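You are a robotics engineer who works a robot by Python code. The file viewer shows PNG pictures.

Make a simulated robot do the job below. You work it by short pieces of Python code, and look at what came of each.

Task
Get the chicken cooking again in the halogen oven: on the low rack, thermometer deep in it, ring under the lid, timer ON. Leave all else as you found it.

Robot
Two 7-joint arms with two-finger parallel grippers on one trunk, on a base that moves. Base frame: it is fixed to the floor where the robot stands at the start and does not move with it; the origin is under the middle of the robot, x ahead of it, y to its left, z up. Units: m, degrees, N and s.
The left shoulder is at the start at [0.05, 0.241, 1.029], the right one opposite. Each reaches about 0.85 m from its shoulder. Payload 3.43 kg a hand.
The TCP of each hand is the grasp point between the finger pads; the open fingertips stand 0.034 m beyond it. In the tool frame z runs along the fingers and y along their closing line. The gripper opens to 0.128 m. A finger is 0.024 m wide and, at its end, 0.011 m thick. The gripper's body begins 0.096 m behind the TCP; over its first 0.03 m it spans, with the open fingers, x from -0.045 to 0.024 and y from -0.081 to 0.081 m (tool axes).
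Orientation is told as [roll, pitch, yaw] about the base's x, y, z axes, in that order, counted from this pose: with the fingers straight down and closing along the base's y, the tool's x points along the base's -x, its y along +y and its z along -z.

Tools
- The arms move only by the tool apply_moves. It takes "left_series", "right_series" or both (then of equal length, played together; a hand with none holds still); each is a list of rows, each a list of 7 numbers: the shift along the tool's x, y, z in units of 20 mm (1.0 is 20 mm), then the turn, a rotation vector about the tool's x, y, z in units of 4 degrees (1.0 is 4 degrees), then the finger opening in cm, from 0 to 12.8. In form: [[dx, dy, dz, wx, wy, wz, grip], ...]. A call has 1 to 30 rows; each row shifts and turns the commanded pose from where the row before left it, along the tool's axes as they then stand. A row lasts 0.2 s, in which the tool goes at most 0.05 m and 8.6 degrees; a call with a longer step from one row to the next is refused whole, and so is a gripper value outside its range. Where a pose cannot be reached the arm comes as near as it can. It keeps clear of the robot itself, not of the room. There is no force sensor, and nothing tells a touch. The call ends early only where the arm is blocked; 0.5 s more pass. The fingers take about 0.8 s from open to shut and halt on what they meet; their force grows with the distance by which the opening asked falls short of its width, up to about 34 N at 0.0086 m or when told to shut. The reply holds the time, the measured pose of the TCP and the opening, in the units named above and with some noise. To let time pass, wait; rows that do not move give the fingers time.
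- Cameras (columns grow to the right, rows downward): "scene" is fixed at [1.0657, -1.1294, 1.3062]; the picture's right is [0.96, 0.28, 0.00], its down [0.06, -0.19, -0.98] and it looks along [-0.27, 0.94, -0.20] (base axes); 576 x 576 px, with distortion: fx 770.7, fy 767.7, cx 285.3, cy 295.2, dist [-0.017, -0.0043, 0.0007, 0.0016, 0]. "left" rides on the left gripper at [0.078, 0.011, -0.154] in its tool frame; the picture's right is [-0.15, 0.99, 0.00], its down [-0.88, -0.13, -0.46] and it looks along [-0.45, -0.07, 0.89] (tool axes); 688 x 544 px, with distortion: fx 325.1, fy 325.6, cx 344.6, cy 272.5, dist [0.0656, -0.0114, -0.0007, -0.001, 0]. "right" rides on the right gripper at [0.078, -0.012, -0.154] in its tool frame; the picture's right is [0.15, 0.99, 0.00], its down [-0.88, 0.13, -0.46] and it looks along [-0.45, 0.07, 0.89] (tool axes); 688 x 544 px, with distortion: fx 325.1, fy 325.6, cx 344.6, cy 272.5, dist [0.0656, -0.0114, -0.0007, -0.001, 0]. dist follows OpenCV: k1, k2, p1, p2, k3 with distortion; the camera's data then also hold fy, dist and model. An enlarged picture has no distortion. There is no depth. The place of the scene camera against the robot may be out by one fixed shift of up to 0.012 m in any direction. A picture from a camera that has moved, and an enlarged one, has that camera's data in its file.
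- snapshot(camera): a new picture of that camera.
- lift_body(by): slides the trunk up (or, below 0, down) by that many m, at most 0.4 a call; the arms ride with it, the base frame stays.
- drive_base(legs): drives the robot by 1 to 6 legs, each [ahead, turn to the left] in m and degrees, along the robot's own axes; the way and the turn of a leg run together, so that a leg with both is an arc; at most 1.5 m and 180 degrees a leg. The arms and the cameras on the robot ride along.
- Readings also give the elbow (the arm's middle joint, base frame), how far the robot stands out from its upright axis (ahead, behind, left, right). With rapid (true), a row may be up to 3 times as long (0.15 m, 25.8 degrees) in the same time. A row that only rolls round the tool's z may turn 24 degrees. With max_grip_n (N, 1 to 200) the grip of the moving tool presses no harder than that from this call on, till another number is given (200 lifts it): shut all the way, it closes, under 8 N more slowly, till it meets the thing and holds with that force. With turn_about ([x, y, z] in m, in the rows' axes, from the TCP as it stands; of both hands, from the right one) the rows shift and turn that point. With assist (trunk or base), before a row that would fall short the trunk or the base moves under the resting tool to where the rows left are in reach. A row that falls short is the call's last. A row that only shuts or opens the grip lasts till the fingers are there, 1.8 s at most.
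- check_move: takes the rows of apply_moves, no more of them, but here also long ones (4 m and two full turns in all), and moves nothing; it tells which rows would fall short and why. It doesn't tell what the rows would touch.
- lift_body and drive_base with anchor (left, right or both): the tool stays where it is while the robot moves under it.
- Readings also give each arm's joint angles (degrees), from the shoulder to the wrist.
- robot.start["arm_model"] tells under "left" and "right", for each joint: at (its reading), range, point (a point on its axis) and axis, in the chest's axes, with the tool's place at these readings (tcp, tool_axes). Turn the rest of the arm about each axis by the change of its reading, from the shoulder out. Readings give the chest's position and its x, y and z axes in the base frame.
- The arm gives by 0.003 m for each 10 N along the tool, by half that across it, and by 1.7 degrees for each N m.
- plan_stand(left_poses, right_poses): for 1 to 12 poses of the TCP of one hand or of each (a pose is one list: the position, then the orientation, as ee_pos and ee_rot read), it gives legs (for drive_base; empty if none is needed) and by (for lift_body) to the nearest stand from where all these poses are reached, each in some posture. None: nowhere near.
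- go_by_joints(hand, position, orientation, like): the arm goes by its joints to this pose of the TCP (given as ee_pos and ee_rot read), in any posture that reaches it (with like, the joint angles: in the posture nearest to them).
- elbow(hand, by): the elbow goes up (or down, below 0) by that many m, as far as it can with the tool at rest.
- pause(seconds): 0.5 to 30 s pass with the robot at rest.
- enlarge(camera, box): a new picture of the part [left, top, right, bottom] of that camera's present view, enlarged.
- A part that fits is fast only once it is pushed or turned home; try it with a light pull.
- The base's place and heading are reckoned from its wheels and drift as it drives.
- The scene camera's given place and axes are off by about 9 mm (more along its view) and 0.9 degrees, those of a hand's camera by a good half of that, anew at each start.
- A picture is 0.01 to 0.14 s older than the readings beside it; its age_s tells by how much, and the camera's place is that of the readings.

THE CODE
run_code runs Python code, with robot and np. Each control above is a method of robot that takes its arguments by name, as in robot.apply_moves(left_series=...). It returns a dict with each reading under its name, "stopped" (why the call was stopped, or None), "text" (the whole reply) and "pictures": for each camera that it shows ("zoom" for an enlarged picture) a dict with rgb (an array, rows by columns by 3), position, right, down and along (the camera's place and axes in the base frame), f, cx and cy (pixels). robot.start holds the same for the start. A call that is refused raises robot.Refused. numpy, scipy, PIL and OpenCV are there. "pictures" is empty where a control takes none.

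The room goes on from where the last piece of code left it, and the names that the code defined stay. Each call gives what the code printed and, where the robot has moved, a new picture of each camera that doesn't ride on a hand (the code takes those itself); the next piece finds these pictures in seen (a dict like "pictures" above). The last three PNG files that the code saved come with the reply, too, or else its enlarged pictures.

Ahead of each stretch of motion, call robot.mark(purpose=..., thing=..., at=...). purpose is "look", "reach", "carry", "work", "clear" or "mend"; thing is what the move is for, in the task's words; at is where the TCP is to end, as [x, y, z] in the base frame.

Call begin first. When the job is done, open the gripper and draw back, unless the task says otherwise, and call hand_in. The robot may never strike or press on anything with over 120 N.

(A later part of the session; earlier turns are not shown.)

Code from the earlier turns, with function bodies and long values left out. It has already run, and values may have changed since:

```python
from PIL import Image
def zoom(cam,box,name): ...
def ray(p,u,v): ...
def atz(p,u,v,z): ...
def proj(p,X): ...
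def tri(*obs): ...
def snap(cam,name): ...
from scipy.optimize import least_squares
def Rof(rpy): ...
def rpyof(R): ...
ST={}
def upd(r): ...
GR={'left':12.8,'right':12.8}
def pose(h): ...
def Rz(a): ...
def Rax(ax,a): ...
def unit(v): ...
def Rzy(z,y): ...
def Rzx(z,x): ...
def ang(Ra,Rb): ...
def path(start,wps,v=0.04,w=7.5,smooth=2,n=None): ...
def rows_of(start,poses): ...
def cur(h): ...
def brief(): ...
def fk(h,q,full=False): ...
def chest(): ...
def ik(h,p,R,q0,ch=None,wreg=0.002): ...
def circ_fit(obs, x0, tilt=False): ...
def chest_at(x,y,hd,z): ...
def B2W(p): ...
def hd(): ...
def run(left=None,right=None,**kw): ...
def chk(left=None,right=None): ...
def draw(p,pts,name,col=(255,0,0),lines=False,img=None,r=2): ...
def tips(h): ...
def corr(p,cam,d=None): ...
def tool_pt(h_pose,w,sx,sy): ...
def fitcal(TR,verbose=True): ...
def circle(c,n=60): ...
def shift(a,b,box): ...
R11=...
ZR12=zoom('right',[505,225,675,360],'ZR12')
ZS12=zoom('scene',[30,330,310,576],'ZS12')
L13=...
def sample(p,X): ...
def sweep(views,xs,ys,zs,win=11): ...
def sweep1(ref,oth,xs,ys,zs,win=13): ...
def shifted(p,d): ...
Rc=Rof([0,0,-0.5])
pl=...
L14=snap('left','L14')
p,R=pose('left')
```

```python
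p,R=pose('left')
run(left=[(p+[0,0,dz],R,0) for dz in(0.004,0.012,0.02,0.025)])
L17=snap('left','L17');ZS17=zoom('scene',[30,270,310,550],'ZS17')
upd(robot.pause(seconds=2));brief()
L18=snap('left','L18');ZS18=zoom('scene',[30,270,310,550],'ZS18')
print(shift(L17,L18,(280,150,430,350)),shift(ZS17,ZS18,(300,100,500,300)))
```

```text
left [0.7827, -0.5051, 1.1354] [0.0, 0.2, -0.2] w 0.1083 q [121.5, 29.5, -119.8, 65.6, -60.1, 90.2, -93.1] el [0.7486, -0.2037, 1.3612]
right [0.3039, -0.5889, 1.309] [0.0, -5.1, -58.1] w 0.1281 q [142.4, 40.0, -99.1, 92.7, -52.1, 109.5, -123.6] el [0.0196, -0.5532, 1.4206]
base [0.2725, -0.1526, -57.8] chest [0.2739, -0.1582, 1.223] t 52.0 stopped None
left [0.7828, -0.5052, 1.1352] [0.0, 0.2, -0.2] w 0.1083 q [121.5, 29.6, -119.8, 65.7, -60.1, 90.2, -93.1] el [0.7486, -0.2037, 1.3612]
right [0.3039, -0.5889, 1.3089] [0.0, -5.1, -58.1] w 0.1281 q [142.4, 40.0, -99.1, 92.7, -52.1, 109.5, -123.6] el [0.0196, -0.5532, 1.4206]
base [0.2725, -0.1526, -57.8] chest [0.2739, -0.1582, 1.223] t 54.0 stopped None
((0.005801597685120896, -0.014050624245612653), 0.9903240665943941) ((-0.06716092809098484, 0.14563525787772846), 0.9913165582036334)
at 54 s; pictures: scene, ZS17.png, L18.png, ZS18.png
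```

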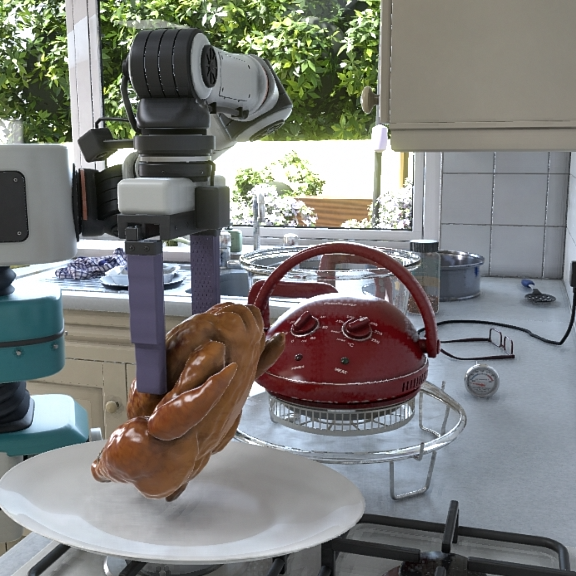

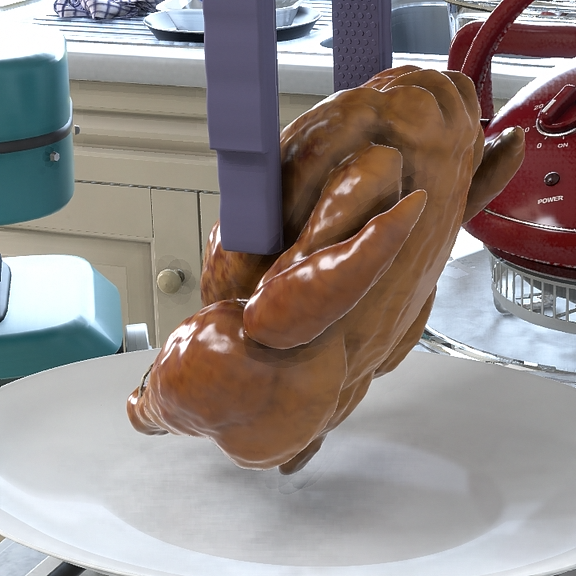

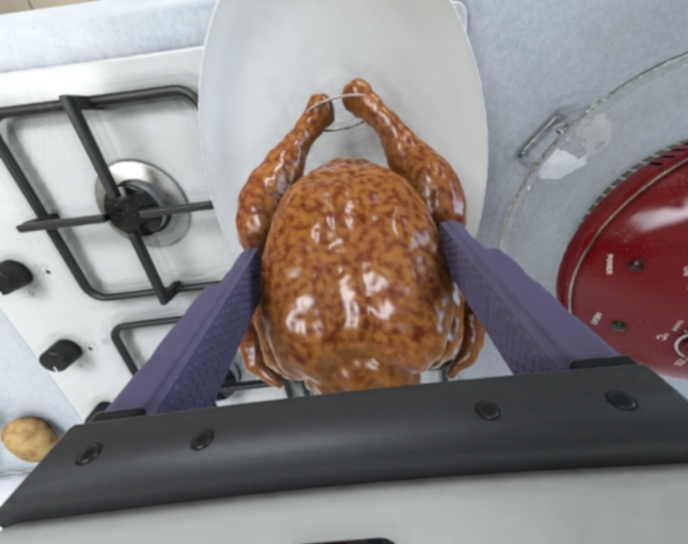

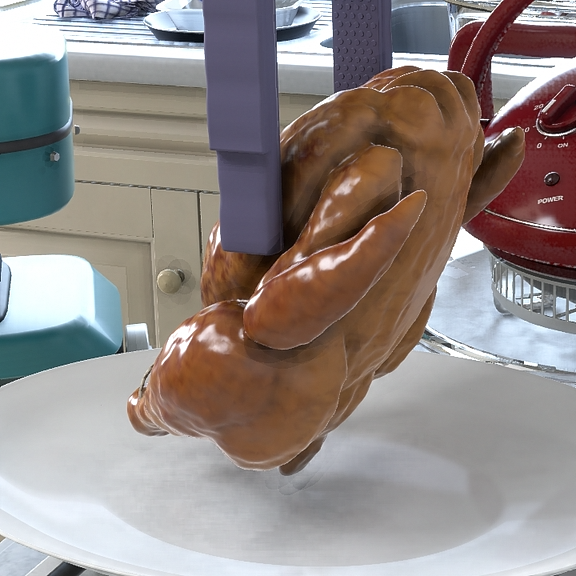

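```python
p,R=pose('left')
run(left=[(p+[0,0,dz],R,0) for dz in(0.003,0.009,0.017,0.025,0.03)])
L19=snap('left','L19');ZS19=zoom('scene',[30,240,310,520],'ZS19')
```

```text
left [0.7813, -0.5044, 1.1648] [-0.3, 0.0, -0.2] w 0.1083 q [123.9, 27.9, -119.7, 62.2, -58.5, 93.5, -94.6] el [0.7431, -0.2057, 1.3698]
right [0.3039, -0.5889, 1.3089] [0.0, -5.1, -58.1] w 0.1281 q [142.5, 40.0, -99.1, 92.6, -52.1, 109.6, -123.6] el [0.018, -0.5567, 1.4199]
base [0.2725, -0.1525, -57.8] chest [0.2747, -0.1569, 1.2223] t 55.5 stopped None
at 55 s; pictures: scene, L19.png, ZS19.png
```

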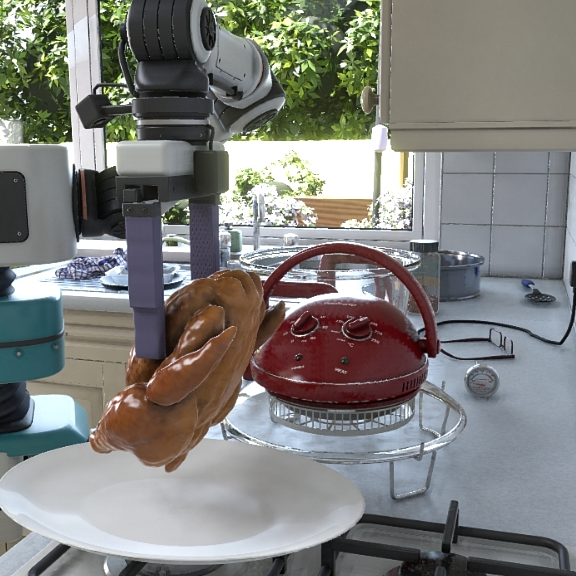

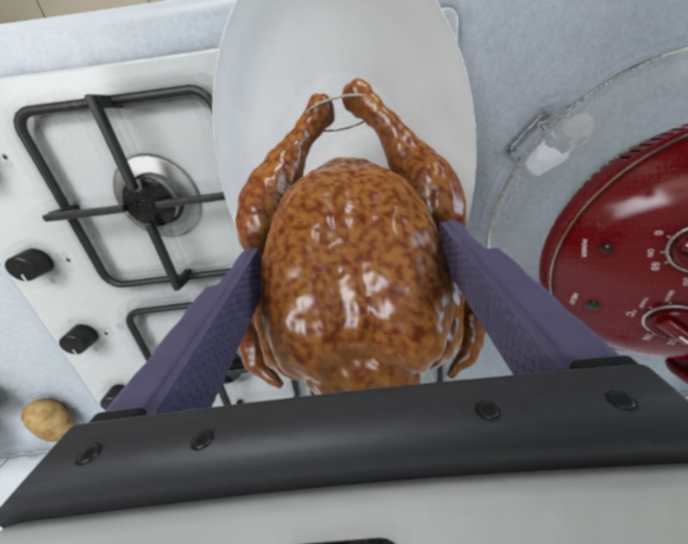

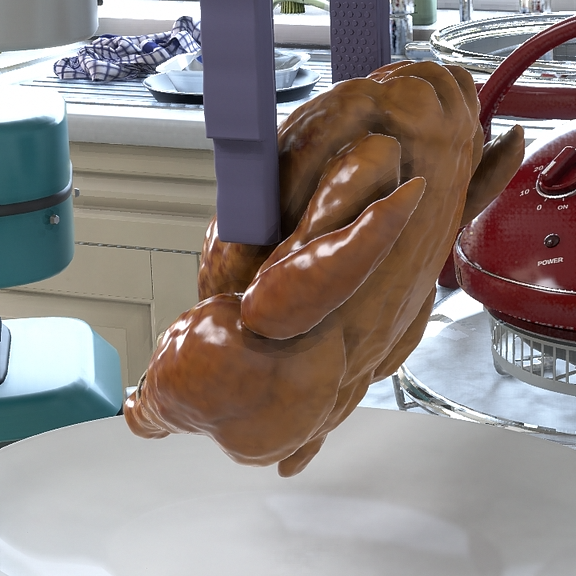

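```python
def aty(p,u,v,y):
    o,d=ray(p,u,v);return o+d*(y-o[1])/d[1]
zs_=corr(ZS19,'scene');P19=pose('left')[0]
ref=aty(zs_,244,244,-0.571);offs=np.array([P19[0],-0.571,P19[2]-0.034])-ref;print(offs)
for n,u,v,y in[('tail',286,476,-0.505),('legtip',135,425,-0.52),('thighlow',250,465,-0.565),('wingtip',420,180,-0.58),('back',445,270,-0.53),('neck top',420,62,-.505)]:
    print(n,aty(zs_,u,v,y)+offs-P19)
zs_=corr(ZS12,'scene')
for n,u,v,y in[('legtip0',50,210,-0.52),('neck0',526,345,-.5),('wingtip0',420,463,-.58)]: print(n,aty(zs_,u,v,y)+offs)
l13=corr(L13,'left');l19=corr(L19,'left');l14=corr(L14,'left')
print('tail0',tri((l13,325,42),(l14,323,30),(corr(ZR12,'right'),208,130)))
print('legtips now',tri((l19,318,98),(shifted(corr(ZS19,'scene'),offs),133,415)))
pl=path(cur('left'),[(np.array([0.74,-0.48,1.25]),Rof([0,0,-5]),0),(np.array([0.69,-0.41,1.345]),Rof([0,-5,-22]),0),(np.array([0.675,-0.33,1.365]),Rof([0,-7,-35]),0)],v=0.018,w=3,smooth=4)
chk(left=pl)
q=ST['left_joint angles']
for P,Q,g in pl[::3]:
    q,e,a=ik('left',P,Q,q);print(P,q.round(0),round(e,4))
```

```text
[-0.0103  0.     -0.003 ]
tail [-0.0151 -0.0006 -0.1637]
legtip [-0.083  -0.0156 -0.1405]
thighlow [-0.0036 -0.0606 -0.1317]
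wingtip [ 0.0786 -0.0756 -0.0003]
back [ 0.0714 -0.0256 -0.0508]
neck top [ 0.0525 -0.0006  0.0324]
legtip0 [ 0.6558 -0.52    1.0512]
neck0 [ 0.8792 -0.5     1.0037]
wingtip0 [ 0.8576 -0.58    0.9856]
tail0 (array([ 0.6693, -0.5017,  0.9928]), array([0.0007, 0.0012, 0.0008]))
legtips now (array([ 0.6961, -0.5181,  1.0282]), array([0.0002, 0.0002]))
19 rows: every row is in reach
[ 0.7777 -0.5023  1.1723] [ 125.   28. -119.   63.  -58.   94.  -94.] 0.0
[ 0.7559 -0.4894  1.2173] [ 130.   28. -118.   64.  -56.   99.  -94.] 0.0
[ 0.7347 -0.471   1.2598] [ 134.   28. -116.   66.  -55.  104.  -96.] 0.0
[ 0.7144 -0.4441  1.2987] [ 140.   29. -113.   70.  -54.  107.  -98.] 0.0
[ 0.6954 -0.4136  1.3341] [ 145.   31. -111.   74.  -53.  111. -102.] 0.0
[ 0.6827 -0.3711  1.3547] [ 150.   36. -109.   80.  -51.  114. -106.] 0.0
[ 0.675 -0.33   1.365] [ 159.   40. -113.   87.  -47.  114. -111.] 0.0
at 55 s; pictures: scene
```

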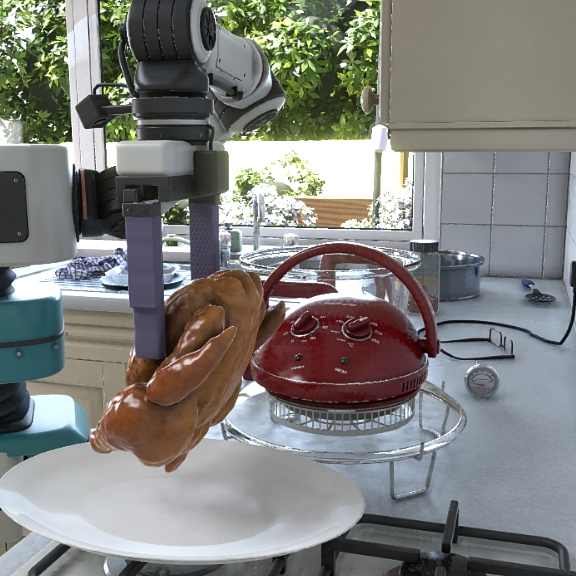

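```python
pl=path(cur('left'),[(np.array([0.725,-0.48,1.225]),Rof([0,0,-5]),0),(np.array([0.69,-0.415,1.32]),Rof([0,-6,-22]),0),(np.array([0.68,-0.34,1.345]),Rof([0,-9,-35]),0)],v=0.018,w=3,smooth=4)
if chk(left=pl):
    run(left=pl)
    L20=snap('left','L20');print(shift(L19,L20,(280,170,430,350)))
```

```text
17 rows: every row is in reach
left [0.6791, -0.3419, 1.3469] [0.2, -9.0, -35.0] w 0.1083 q [152.4, 42.3, -106.1, 90.9, -52.3, 113.5, -107.8] el [0.7309, -0.0672, 1.4368]
right [0.3037, -0.5886, 1.3094] [0.0, -5.1, -58.1] w 0.1281 q [142.4, 40.1, -99.1, 92.8, -52.1, 109.4, -123.6] el [0.0178, -0.5543, 1.4189]
base [0.2725, -0.1526, -57.8] chest [0.2741, -0.1576, 1.2241] t 59.3 stopped None
((-0.09454366772366996, 0.1998546423322125), 0.3275899371428854)
at 59 s; pictures: scene, L20.png
```

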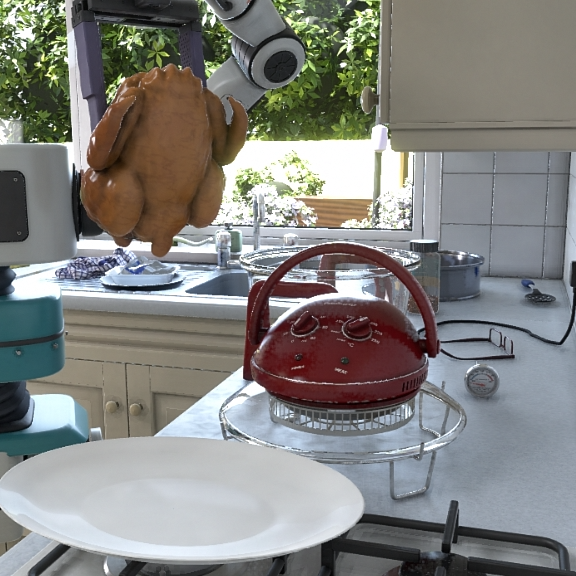

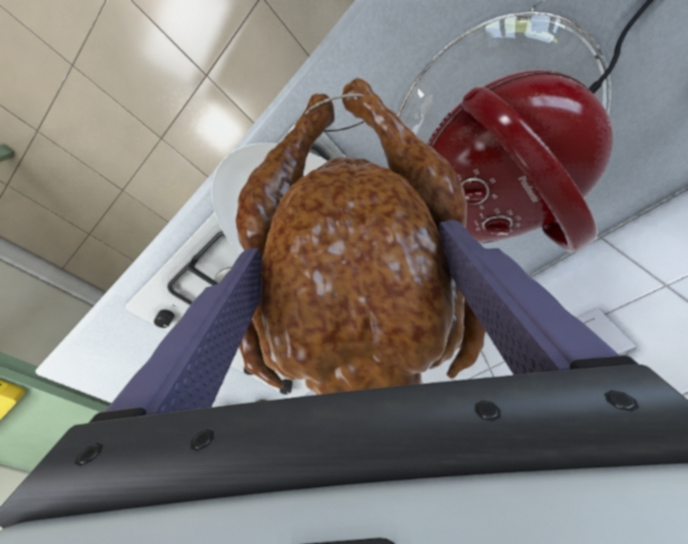

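```python
r=upd(robot.drive_base(legs=[[0,60]]));brief()
L21=snap('left','L21');R21=snap('right','R21');print(shift(L20,L21,(280,170,430,350)))
```

```text
left [0.6327, 0.1086, 1.3455] [0.2, -8.9, 25.7] w 0.1083 q [152.3, 42.2, -106.1, 90.7, -52.3, 113.6, -107.8] el [0.4195, 0.2851, 1.4369]
right [0.6658, -0.3405, 1.309] [-0.1, -5.0, 2.5] w 0.1281 q [142.3, 40.0, -99.1, 92.8, -52.1, 109.4, -123.5] el [0.5009, -0.5724, 1.4194]
base [0.2727, -0.1561, 2.7] chest [0.2728, -0.1562, 1.2225] t 62.4 stopped None
((0.186497006852818, 0.04251263388142945), 0.48218572147077454)
at 62 s; pictures: scene, L21.png, R21.png
```

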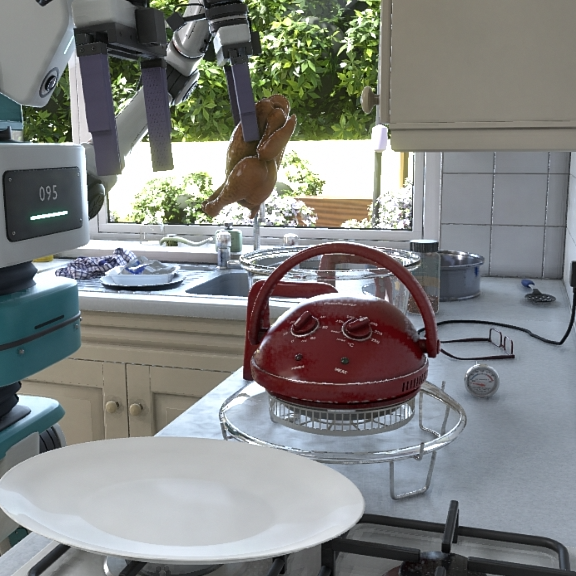

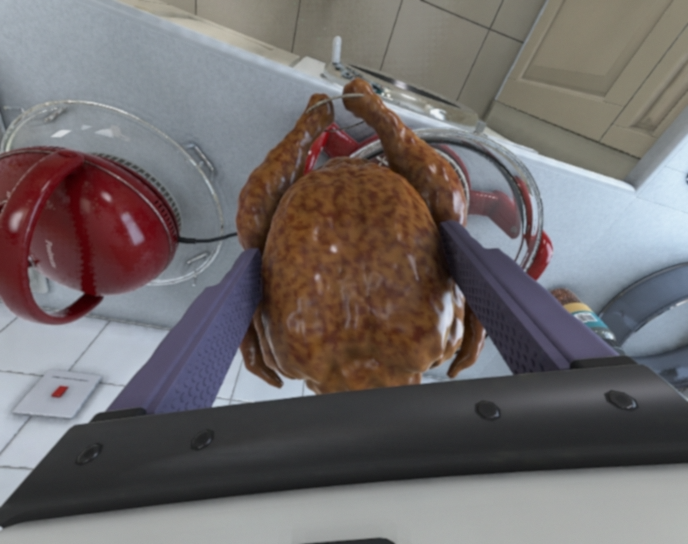

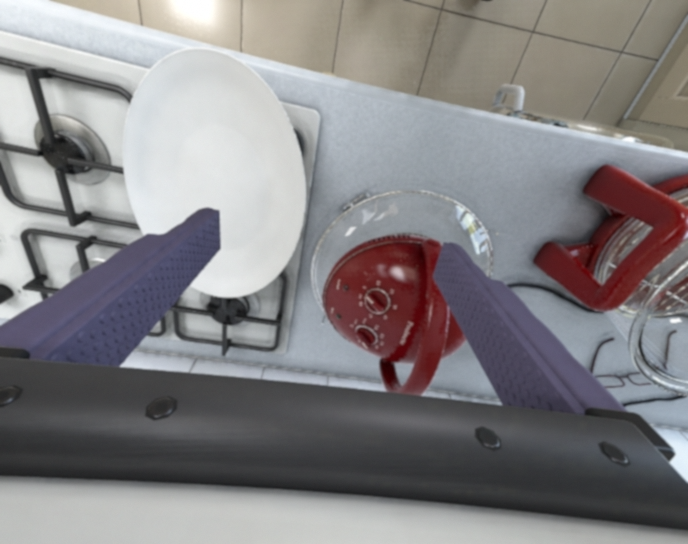

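```python
ZL21=zoom('left',[330,100,580,298],'ZL21')
ZR21=zoom('right',[500,150,688,420],'ZR21')
ZL21b=zoom('left',[0,85,300,345],'ZL21b')
ZR21b=zoom('right',[290,175,520,405],'ZR21b')
Image.fromarray(ZL21['rgb']).save('a.png');Image.fromarray(ZR21['rgb']).save('b.png');Image.fromarray(ZL21b['rgb']).save('c.png')
```

```text
at 62 s; pictures: a.png, b.png, c.png
```

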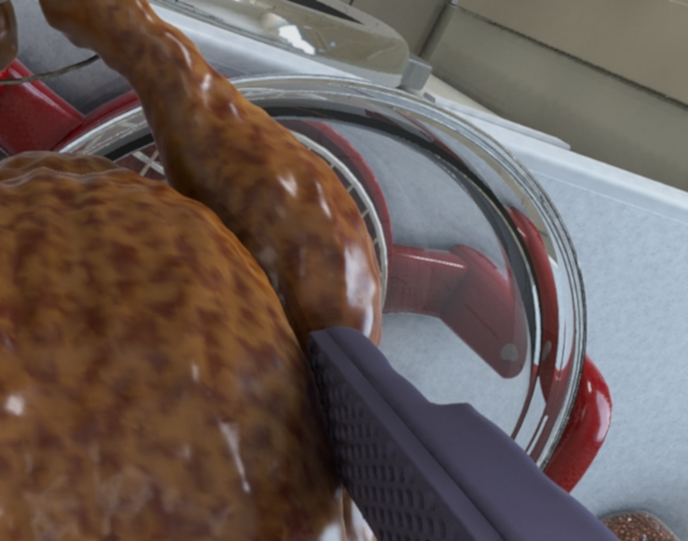

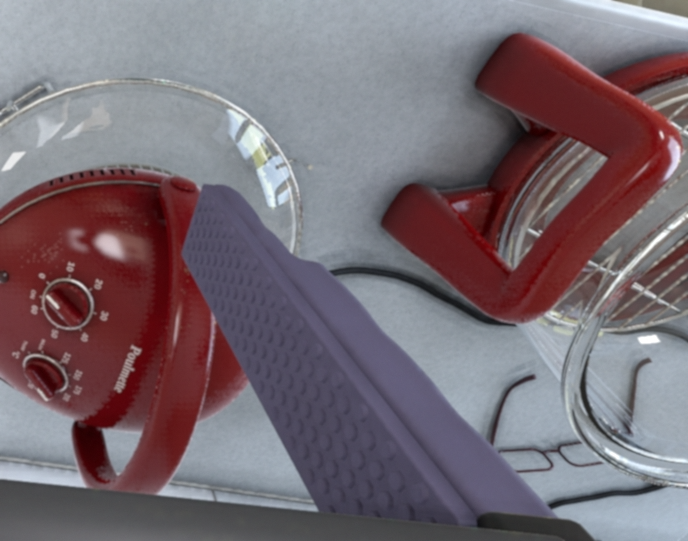

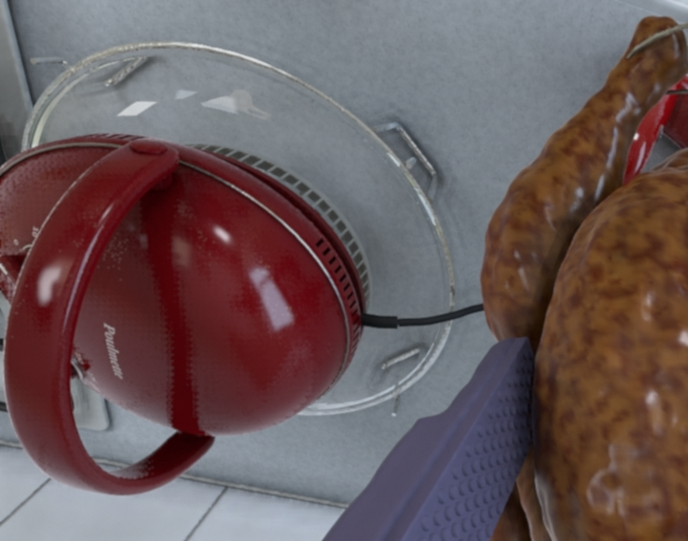

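```python
zl,zr=corr(ZL21,'left'),corr(ZR21,'right')
rim=[(zl,300,73),(zl,380,85),(zl,460,115),(zl,530,172),(zl,575,250),(zl,587,320),(zl,578,400),(zl,548,465),(zl,90,131),(zr,560,385),(zr,575,335),(zr,620,270),(zr,680,205),(zr,590,455),(zr,660,488)]
B2,e=circ_fit(rim,[.78,.245,1.085,.17]);print('rim',B2,e)
im=draw(zl,circle(B2),None,lines=True,col=(0,255,0));draw(zl,circle([B2[0],B2[1],0.965,0.117]),'a',lines=True,col=(255,255,0),img=im)
print('edge',atz(corr(R21,'right'),10,32,.91),atz(corr(R21,'right'),680,152,.91))
# lid
zlb,zrb=corr(ZL21b,'left'),corr(ZR21,'right')
G,e=circ_fit([(zlb,160,41),(zlb,80,62),(zlb,25,140),(zlb,280,72),(zlb,380,140),(zlb,440,225),(zlb,455,290),(zlb,420,380),(zlb,330,413),(zrb,140,77),(zrb,60,93),(zrb,230,102),(zrb,285,160),(zrb,302,215)],[.87,-.2,.97,.16]);print('glass',G,e)
print('pivot near',tri((zlb,147,147),(zrb,183,185)))
r11=corr(R11,'right')
```

```text
rim [0.7446 0.2535 1.0936 0.1686] 0.003408929133986735
edge [ 0.6387 -0.7724  0.91  ] [0.5961 0.1734 0.91  ]
glass [ 0.8665 -0.1935  0.9715  0.1566] 0.0038213793424819783
pivot near (array([ 0.7464, -0.1977,  1.0661]), array([0.0019, 0.0019]))
at 62 s; pictures: a.png
```

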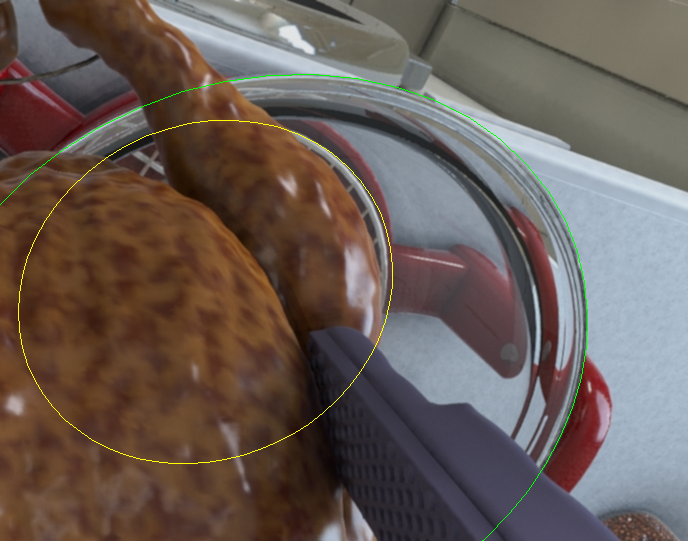

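```python
C=np.array([0.7446,0.2535,0]);yw=-12.3;U=np.array([np.cos(np.radians(yw)),np.sin(np.radians(yw)),0]);Rb=Rof([0,0,yw])
def SZ(s,z): return C+s*U+[0,0,z]
pl=path(cur('left'),[(SZ(-0.015,1.315),Rof([0,-3,yw+4]),0),(SZ(-0.012,1.26),Rb,0),(SZ(-0.02,1.145),Rb,0)],v=0.018,w=3.5,smooth=2.5)
if chk(left=pl):
    run(left=pl)
    L22=snap('left','L22');R22=snap('right','R22');ZS22=zoom('scene',[210,130,440,340],'a')
```

```text
21 rows: left hand would fall short: row 11, 12 (row 11: joint 6, 7 at its end (1 is at the shoulder); short by 0.003 m and 1.0 degrees; another posture of the arm reaches the last pose; with assist the robot looks for a place from which the rows are in reach)
at 62 s; pictures: scene
```

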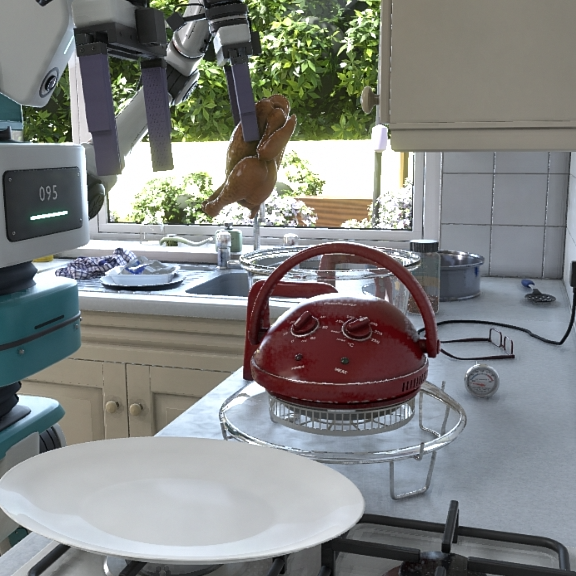

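```python
yw=-5;U=np.array([np.cos(np.radians(yw)),np.sin(np.radians(yw)),0]);Rb=Rof([0,0,yw])
pl=path(cur('left'),[(SZ(-0.015,1.31),Rof([0,-4,yw+6]),0),(SZ(-0.012,1.255),Rof([0,-1,yw+2]),0),(SZ(-0.02,1.145),Rb,0)],v=0.018,w=3.5,smooth=2.5)
q=ST['left_joint angles']
for P,Q,g in pl[::3]+[(SZ(0.02,1.1),Rb,0),(SZ(0.008,1.047),Rb,0)]:
    q,e,a=ik('left',P,Q,q);print(P,q.round(0),round(e,4))
if chk(left=pl+[(SZ(0.02,1.1),Rb,0),(SZ(0.008,1.047),Rb,0)]):
    run(left=pl)
    L22=snap('left','L22');R22=snap('right','R22');ZS22=zoom('scene',[210,130,440,340],'a')
```

```text
[0.6374 0.1156 1.3438] [ 152.   43. -106.   90.  -53.  114. -110.] 0.0
[0.6653 0.1578 1.3335] [ 149.   45. -109.   84.  -58.  114. -126.] 0.0
[0.6933 0.2    1.3233] [ 146.   46. -111.   77.  -62.  114. -143.] 0.0
[0.7208 0.2414 1.3122] [ 142.   46. -113.   67.  -65.  114. -160.] 0.0
[0.7316 0.2546 1.2738] [ 138.   48. -114.   68.  -66.  112. -166.] 0.0
[0.7303 0.2548 1.2223] [ 135.   52. -116.   76.  -67.  107. -165.] 0.0
[0.7265 0.2551 1.1708] [ 132.   56. -117.   83.  -69.  101. -164.] 0.0
[0.7645 0.2518 1.1   ] [ 123.   53. -119.   79.  -71.   91. -166.] 0.0
[0.7526 0.2528 1.047 ] [ 119.   57. -121.   86.  -74.   85. -164.] 0.0
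23 rows: every row is in reach
left [0.724, 0.2556, 1.1448] [0.3, 0.0, -4.8] w 0.1083 q [128.4, 58.6, -115.4, 86.6, -71.7, 99.4, -162.5] el [0.4447, 0.3482, 1.3259]
right [0.6659, -0.3391, 1.3096] [-0.1, -5.0, 2.7] w 0.1281 q [142.3, 40.0, -99.1, 92.8, -52.1, 109.4, -123.5] el [0.4984, -0.5711, 1.4196]
base [0.2727, -0.156, 2.8] chest [0.2729, -0.1557, 1.2223] t 67.6 stopped None
at 68 s; pictures: scene, L22.png, R22.png, a.png
```

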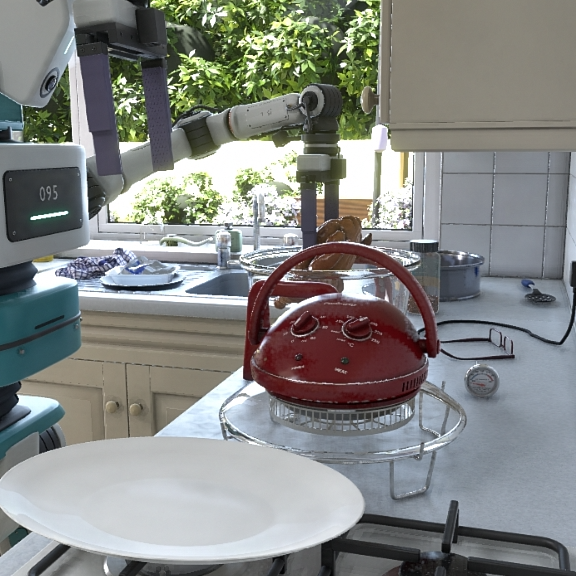

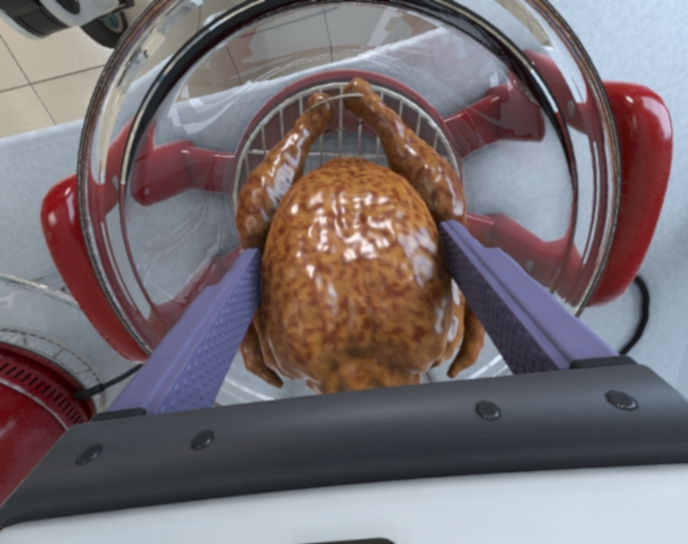

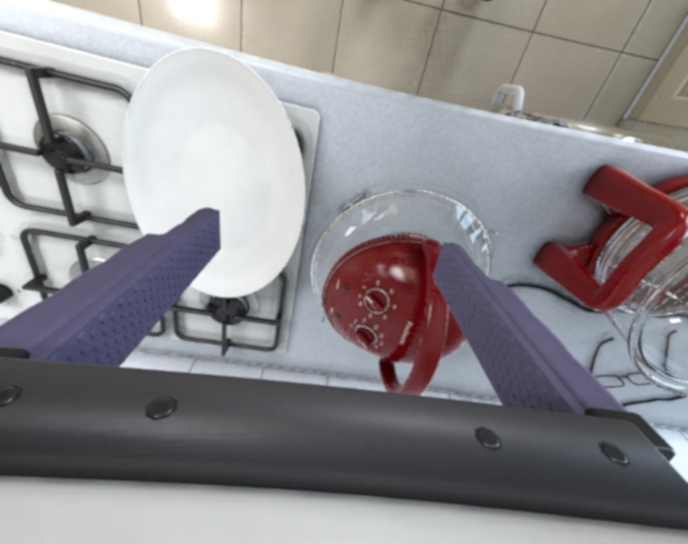

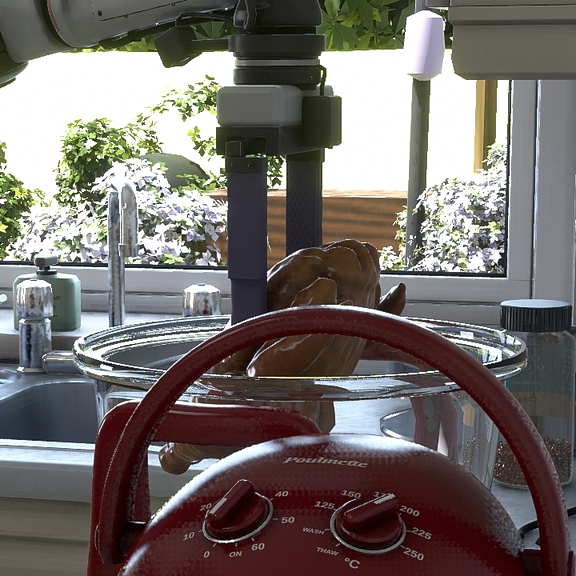

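```python
l22=corr(L22,'left')
pts=np.array([atz(l22,u,v,1.096) for u,v in [(78,170),(90,100),(130,25),(88,260),(120,320),(600,80),(620,170),(612,250),(585,315),(560,15)]])
s=least_squares(lambda x:np.hypot(*(pts[:,:2]-x[:2]).T)-x[2],[.75,.25,.17]);print('rim',s.x,np.abs(s.fun).max())
pts=np.array([atz(l22,u,v,0.965) for u,v in [(234,190),(246,140),(275,103),(310,85),(400,88),(435,115),(458,160)]])
s=least_squares(lambda x:np.hypot(*(pts[:,:2]-x[:2]).T)-0.116,[.75,.25]);print('rack',s.x,np.abs(s.fun).max())
seq=[(-0.02,1.137),(-0.019,1.129),(-0.014,1.124),(-0.007,1.12),(0.001,1.115),(0.009,1.109),(0.015,1.102),(0.018,1.095)]
run(left=[(SZ(*x),Rb,0) for x in seq])
L23=snap('left','L23');ZS23=zoom('scene',[210,130,440,340],'a')
```

```text
rim [0.7493 0.2499 0.1722] 0.001685335906294605
rack [0.7404 0.2525] 0.0012805022254045034
left [0.7671, 0.2487, 1.1065] [-0.2, -1.0, -5.1] w 0.1083 q [120.7, 54.1, -115.0, 79.9, -73.0, 92.6, -165.3] el [0.4723, 0.3326, 1.3169]
right [0.6648, -0.3419, 1.3082] [-0.1, -5.0, 2.6] w 0.1281 q [142.3, 40.0, -99.1, 92.9, -52.1, 109.4, -123.4] el [0.4984, -0.5711, 1.4196]
base [0.2727, -0.1561, 2.8] chest [0.2733, -0.1569, 1.2227] t 69.7 stopped None
at 70 s; pictures: scene, L23.png, a.png
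```

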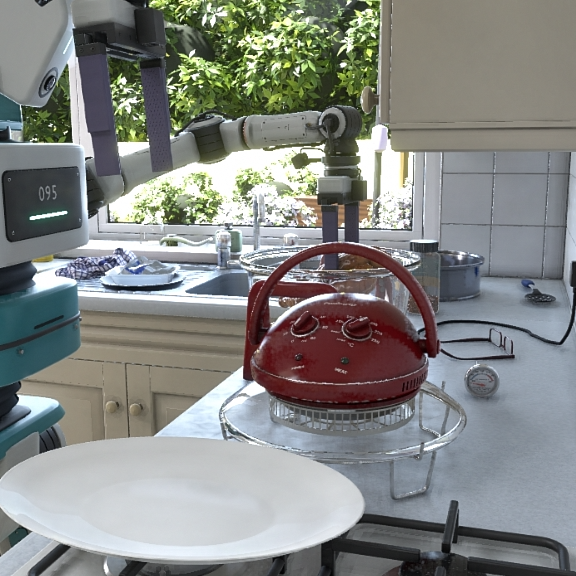

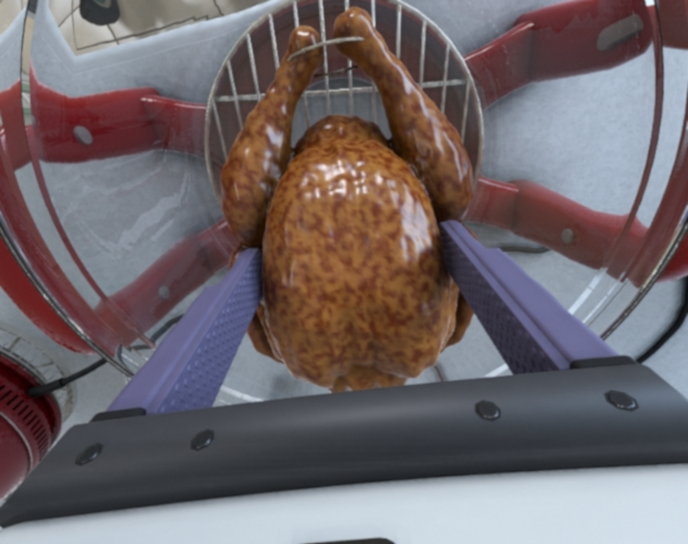

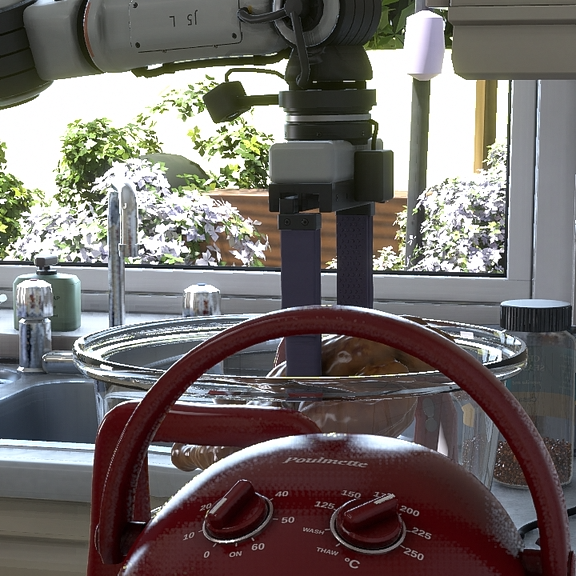

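```python
l23=corr(L23,'left')
pts=np.array([atz(l23,u,v,0.965) for u,v in [(205,140),(208,100),(228,55),(262,18),(420,15),(455,48),(477,90),(484,140),(477,185),(213,195)]])
s=least_squares(lambda x:np.hypot(*(pts[:,:2]-x[:2]).T)-x[2],[.75,.25,.116]);print('rack',s.x,np.abs(s.fun).max())
print('runner',atz(l23,220,98,.962),atz(l23,465,82,.962),'wire',atz(l23,322,10,.965),atz(l23,330,110,.965))
ZR23=zoom('right',[560,150,688,330],'a')
ZL23=zoom('left',[230,0,460,180],'b')
ZS23b=zoom('scene',[260,240,400,320],'c')
```

```text
rack [0.7401 0.2526 0.1177] 0.0010471176980441088
runner [0.6643 0.171  0.962 ] [0.6981 0.3582 0.962 ] wire [0.632  0.2632 0.965 ] [0.6913 0.2531 0.965 ]
at 70 s; pictures: a.png, b.png, c.png
```

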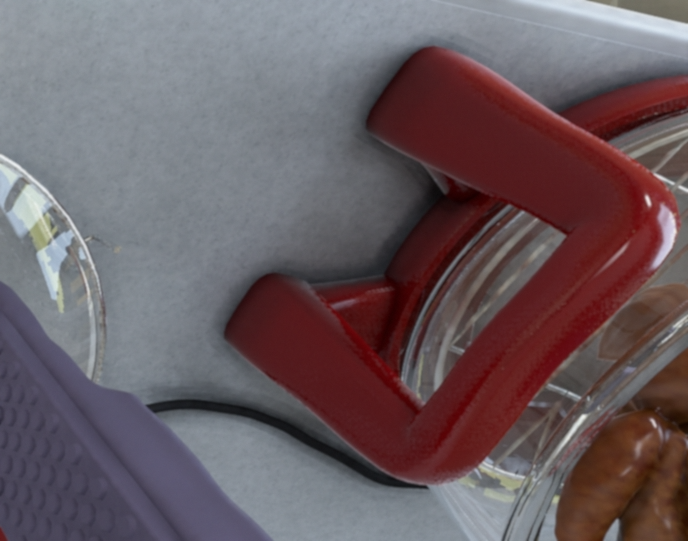

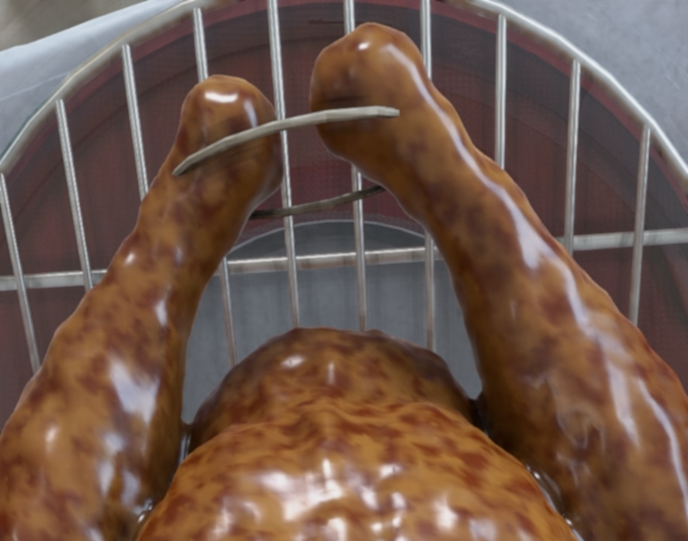

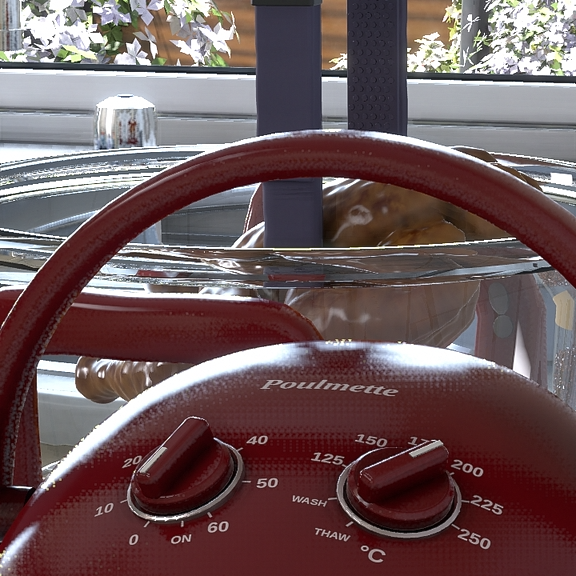

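```python
CMD={'left':(SZ(0.018,1.095),Rb)}
def runc(h,poses,**kw):
    """rows from the tracked commanded pose (for use in contact)"""
    rw=rows_of((*CMD[h],GR[h]),poses)
    for i in range(0,len(rw),30):
        r=upd(robot.apply_moves(**{h+'_series':rw[i:i+30]},**kw))
        if r['stopped']: print('STOPPED',r['stopped']);break
    CMD[h]=poses[-1][:2];GR[h]=poses[-1][2]
    p,R=pose(h);print(h,p,ST[h+'_ee_rot'],'w',ST[h+'_grip_width'],'dev',(p-CMD[h][0])*1000,round(ang(R,CMD[h][1]),1))
    return r
runc('left',[(SZ(*x),Rb,0) for x in [(0.024,1.095),(0.031,1.093),(0.037,1.09),(0.04,1.087)]])
L24=snap('left','L24');ZS24=zoom('scene',[260,240,440,320],'c')
```

```text
left [0.7848 0.2482 1.0956] [0.0, -0.3, -4.8] w 0.1083 dev [ 0.3522 -1.8138  8.6   ] 0.4
at 71 s; pictures: scene, L24.png, c.png
```

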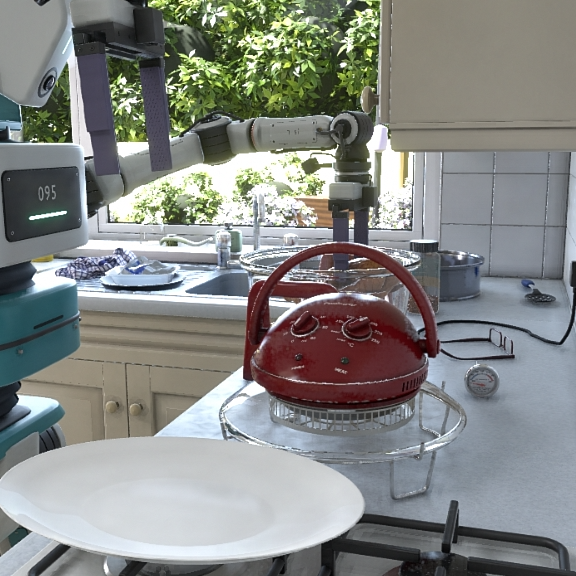

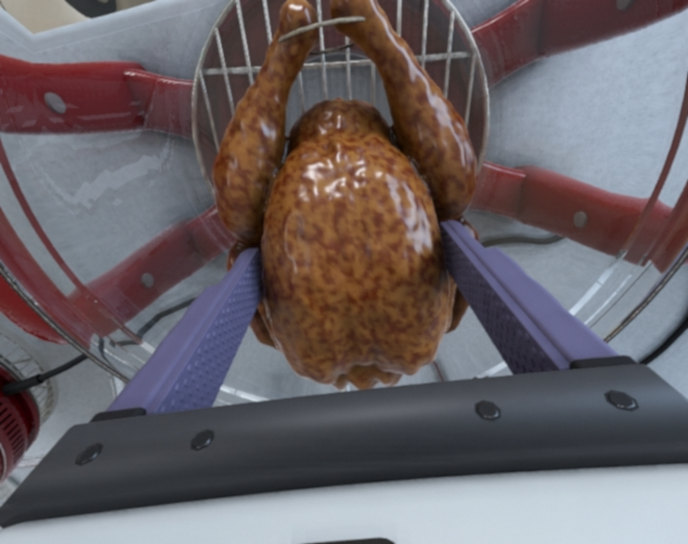

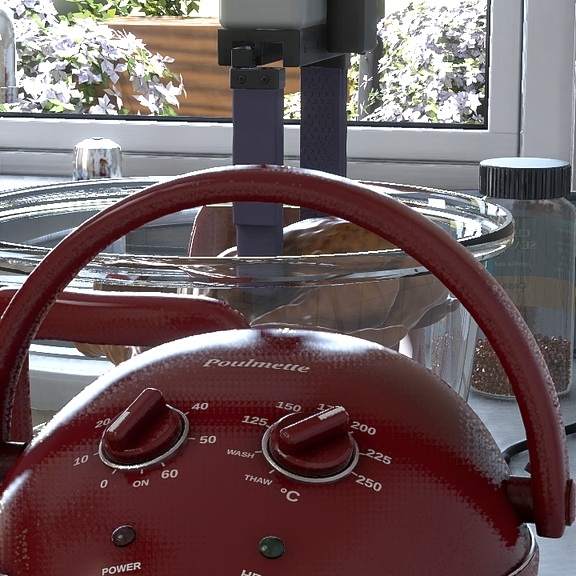

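```python
runc('left',[(SZ(*x),Rb,0) for x in [(0.037,1.086),(0.032,1.085),(0.027,1.084),(0.023,1.083)]])
L25=snap('left','L25');ZS25=zoom('scene',[260,240,440,320],'c')
l25=corr(L25,'left')
```

```text
left [0.7678 0.2508 1.0862] [0.2, -0.1, -5.1] w 0.1083 dev [ 0.2875 -0.6954  3.2   ] 0.2
at 72 s; pictures: scene, L25.png, c.png
```

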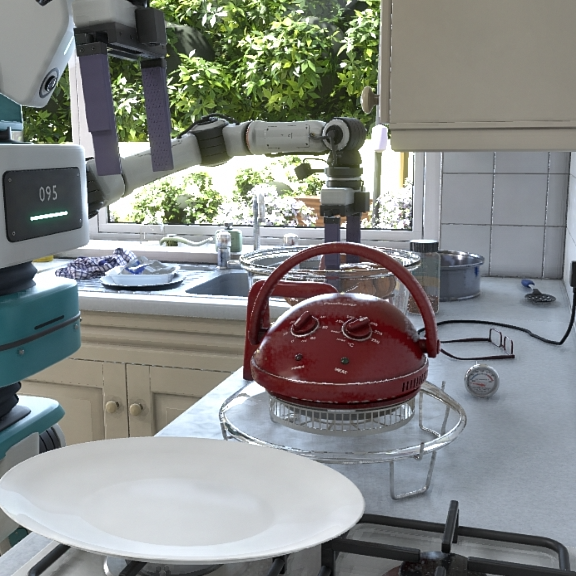

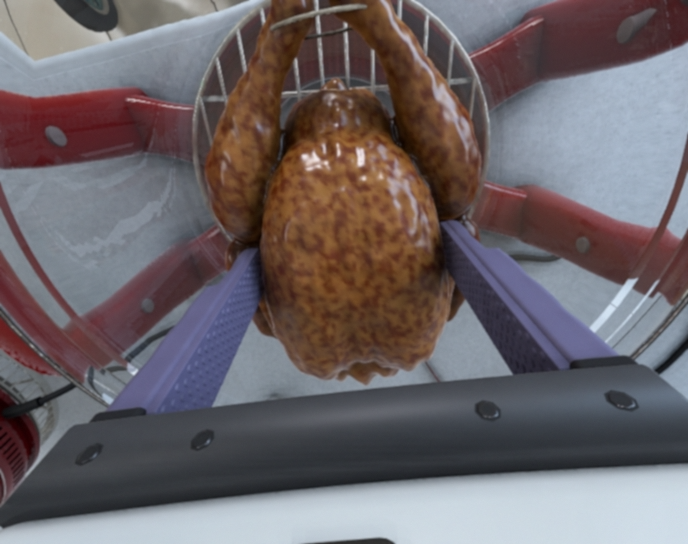

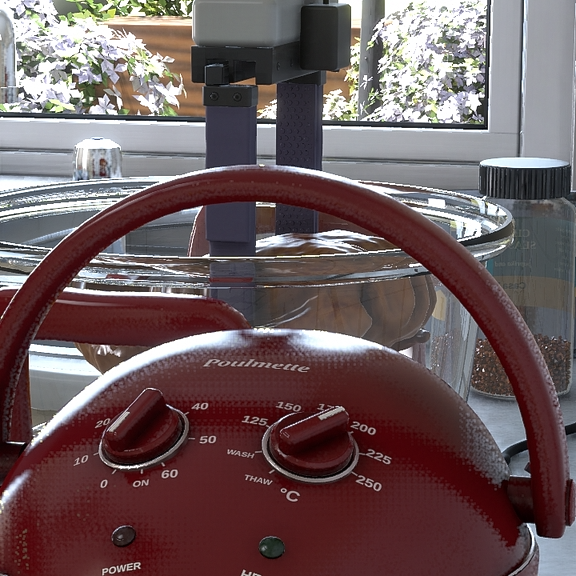

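```python
runc('left',[(SZ(*x),Rb,0) for x in [(0.019,1.079),(0.015,1.072),(0.012,1.065),(0.009,1.059),(0.008,1.054),(0.008,1.051)]])
L26=snap('left','L26');ZS26=zoom('scene',[260,240,440,320],'c')
```

```text
left [0.7533 0.2514 1.0543] [0.0, -0.3, -5.2] w 0.1075 dev [ 0.7304 -1.4028  3.3   ] 0.4
at 73 s; pictures: scene, L26.png, c.png
```

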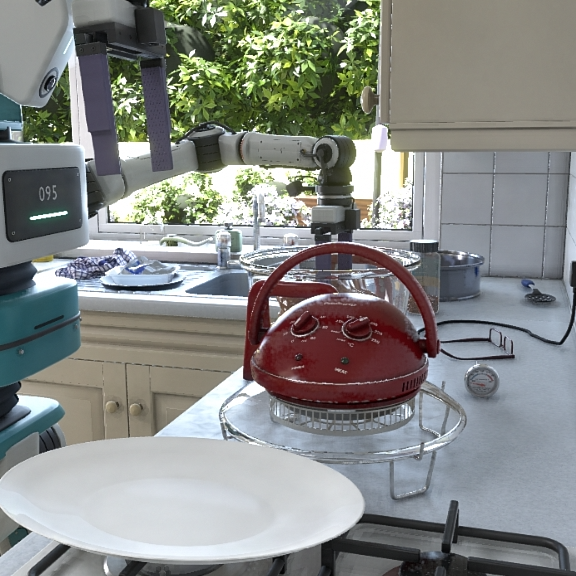

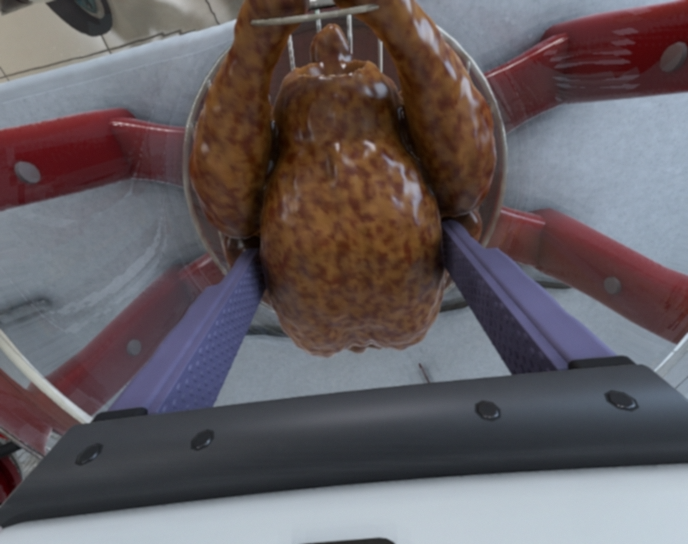

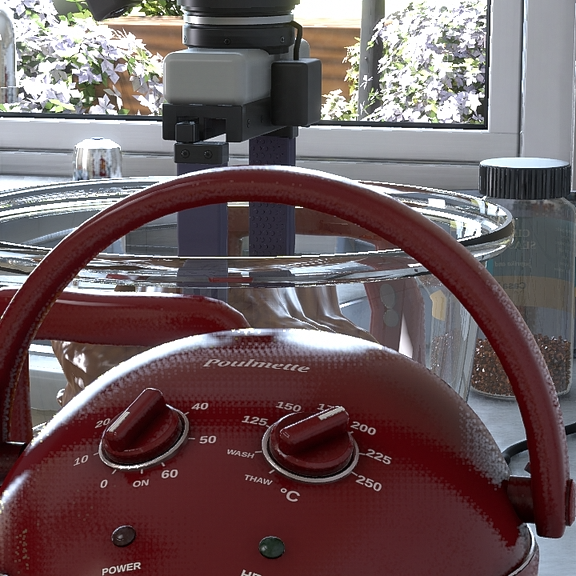

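```python
robot.mark(purpose="clear",thing="chicken",at=list(B2W([0.43,0.17,1.32])))
runc('left',[(SZ(0.008,1.053),Rb,12.8)])
pl=path(cur('left'),[(SZ(0.006,1.10),Rb,12.8),(SZ(-0.01,1.19),Rb,12.8),(B2W([0.43,0.17,1.32]),Rof([0,-7,hd()]),12.8)],v=0.042,smooth=2)
if chk(left=pl):
    run(left=pl)
    L27=snap('left','L27')
    ZL27=zoom('left',[400,120,688,380],'ZL27')
```

```text
left [0.7537 0.2514 1.0529] [-0.2, 0.2, -5.1] w 0.1279 dev [ 1.1304 -1.4028 -0.1   ] 0.3
11 rows: every row is in reach
left [0.6921, 0.0356, 1.3203] [-0.1, -7.3, 2.8] w 0.1279 q [143.1, 31.4, -104.4, 82.5, -52.9, 105.4, -128.6] el [0.4752, 0.2382, 1.439]
right [0.6638, -0.3408, 1.31] [-0.1, -5.1, 2.7] w 0.1281 q [142.4, 39.9, -99.1, 92.7, -52.1, 109.5, -123.5] el [0.5003, -0.5722, 1.4219]
base [0.2726, -0.156, 2.8] chest [0.2728, -0.1556, 1.2225] t 77.6 stopped None
at 78 s; pictures: scene, L27.png, ZL27.png
```

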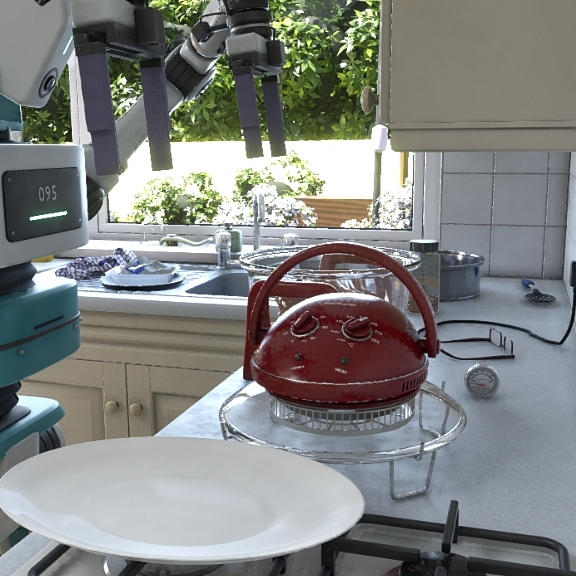

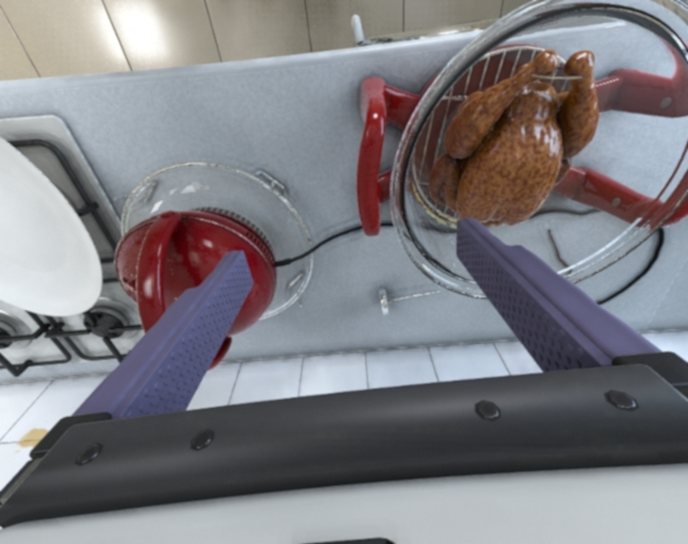

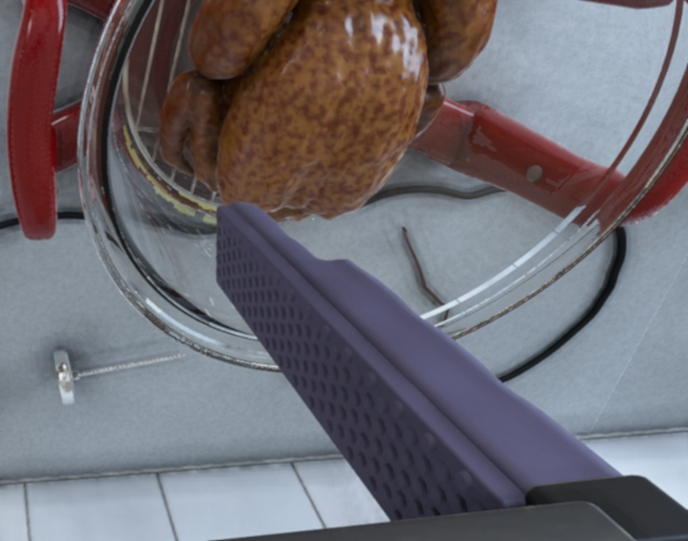

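```python
ZT27=zoom('left',[365,260,465,339],'a')
ZST=zoom('scene',[440,340,536,436],'b')
l27=corr(L27,'left')
print(atz(l27,384,302,.937),atz(l27,439,291,.912))
robot.mark(purpose="reach",thing="thermometer",at=[1.02,0.08,0.95])
r=upd(robot.drive_base(legs=[[0,64]]));brief()
R28=snap('right','R28');L28=snap('left','L28')
Image.fromarray(ZT27['rgb']).save('a.png')
```

```text
[1.0309 0.0866 0.937 ] [1.0338 0.2058 0.912 ]
left [0.2808, 0.3043, 1.3197] [-0.1, -7.2, 67.3] w 0.1279 q [142.9, 31.3, -104.3, 82.2, -52.9, 105.6, -128.8] el [0.0014, 0.1977, 1.4387]
right [0.6074, 0.1174, 1.3091] [-0.2, -4.9, 67.2] w 0.1281 q [142.3, 40.0, -99.0, 92.7, -52.2, 109.5, -123.5] el [0.745, -0.1288, 1.4178]
base [0.2715, -0.1548, 67.3] chest [0.2733, -0.156, 1.2225] t 80.8 stopped None
at 81 s; pictures: scene, R28.png, L28.png, a.png
```

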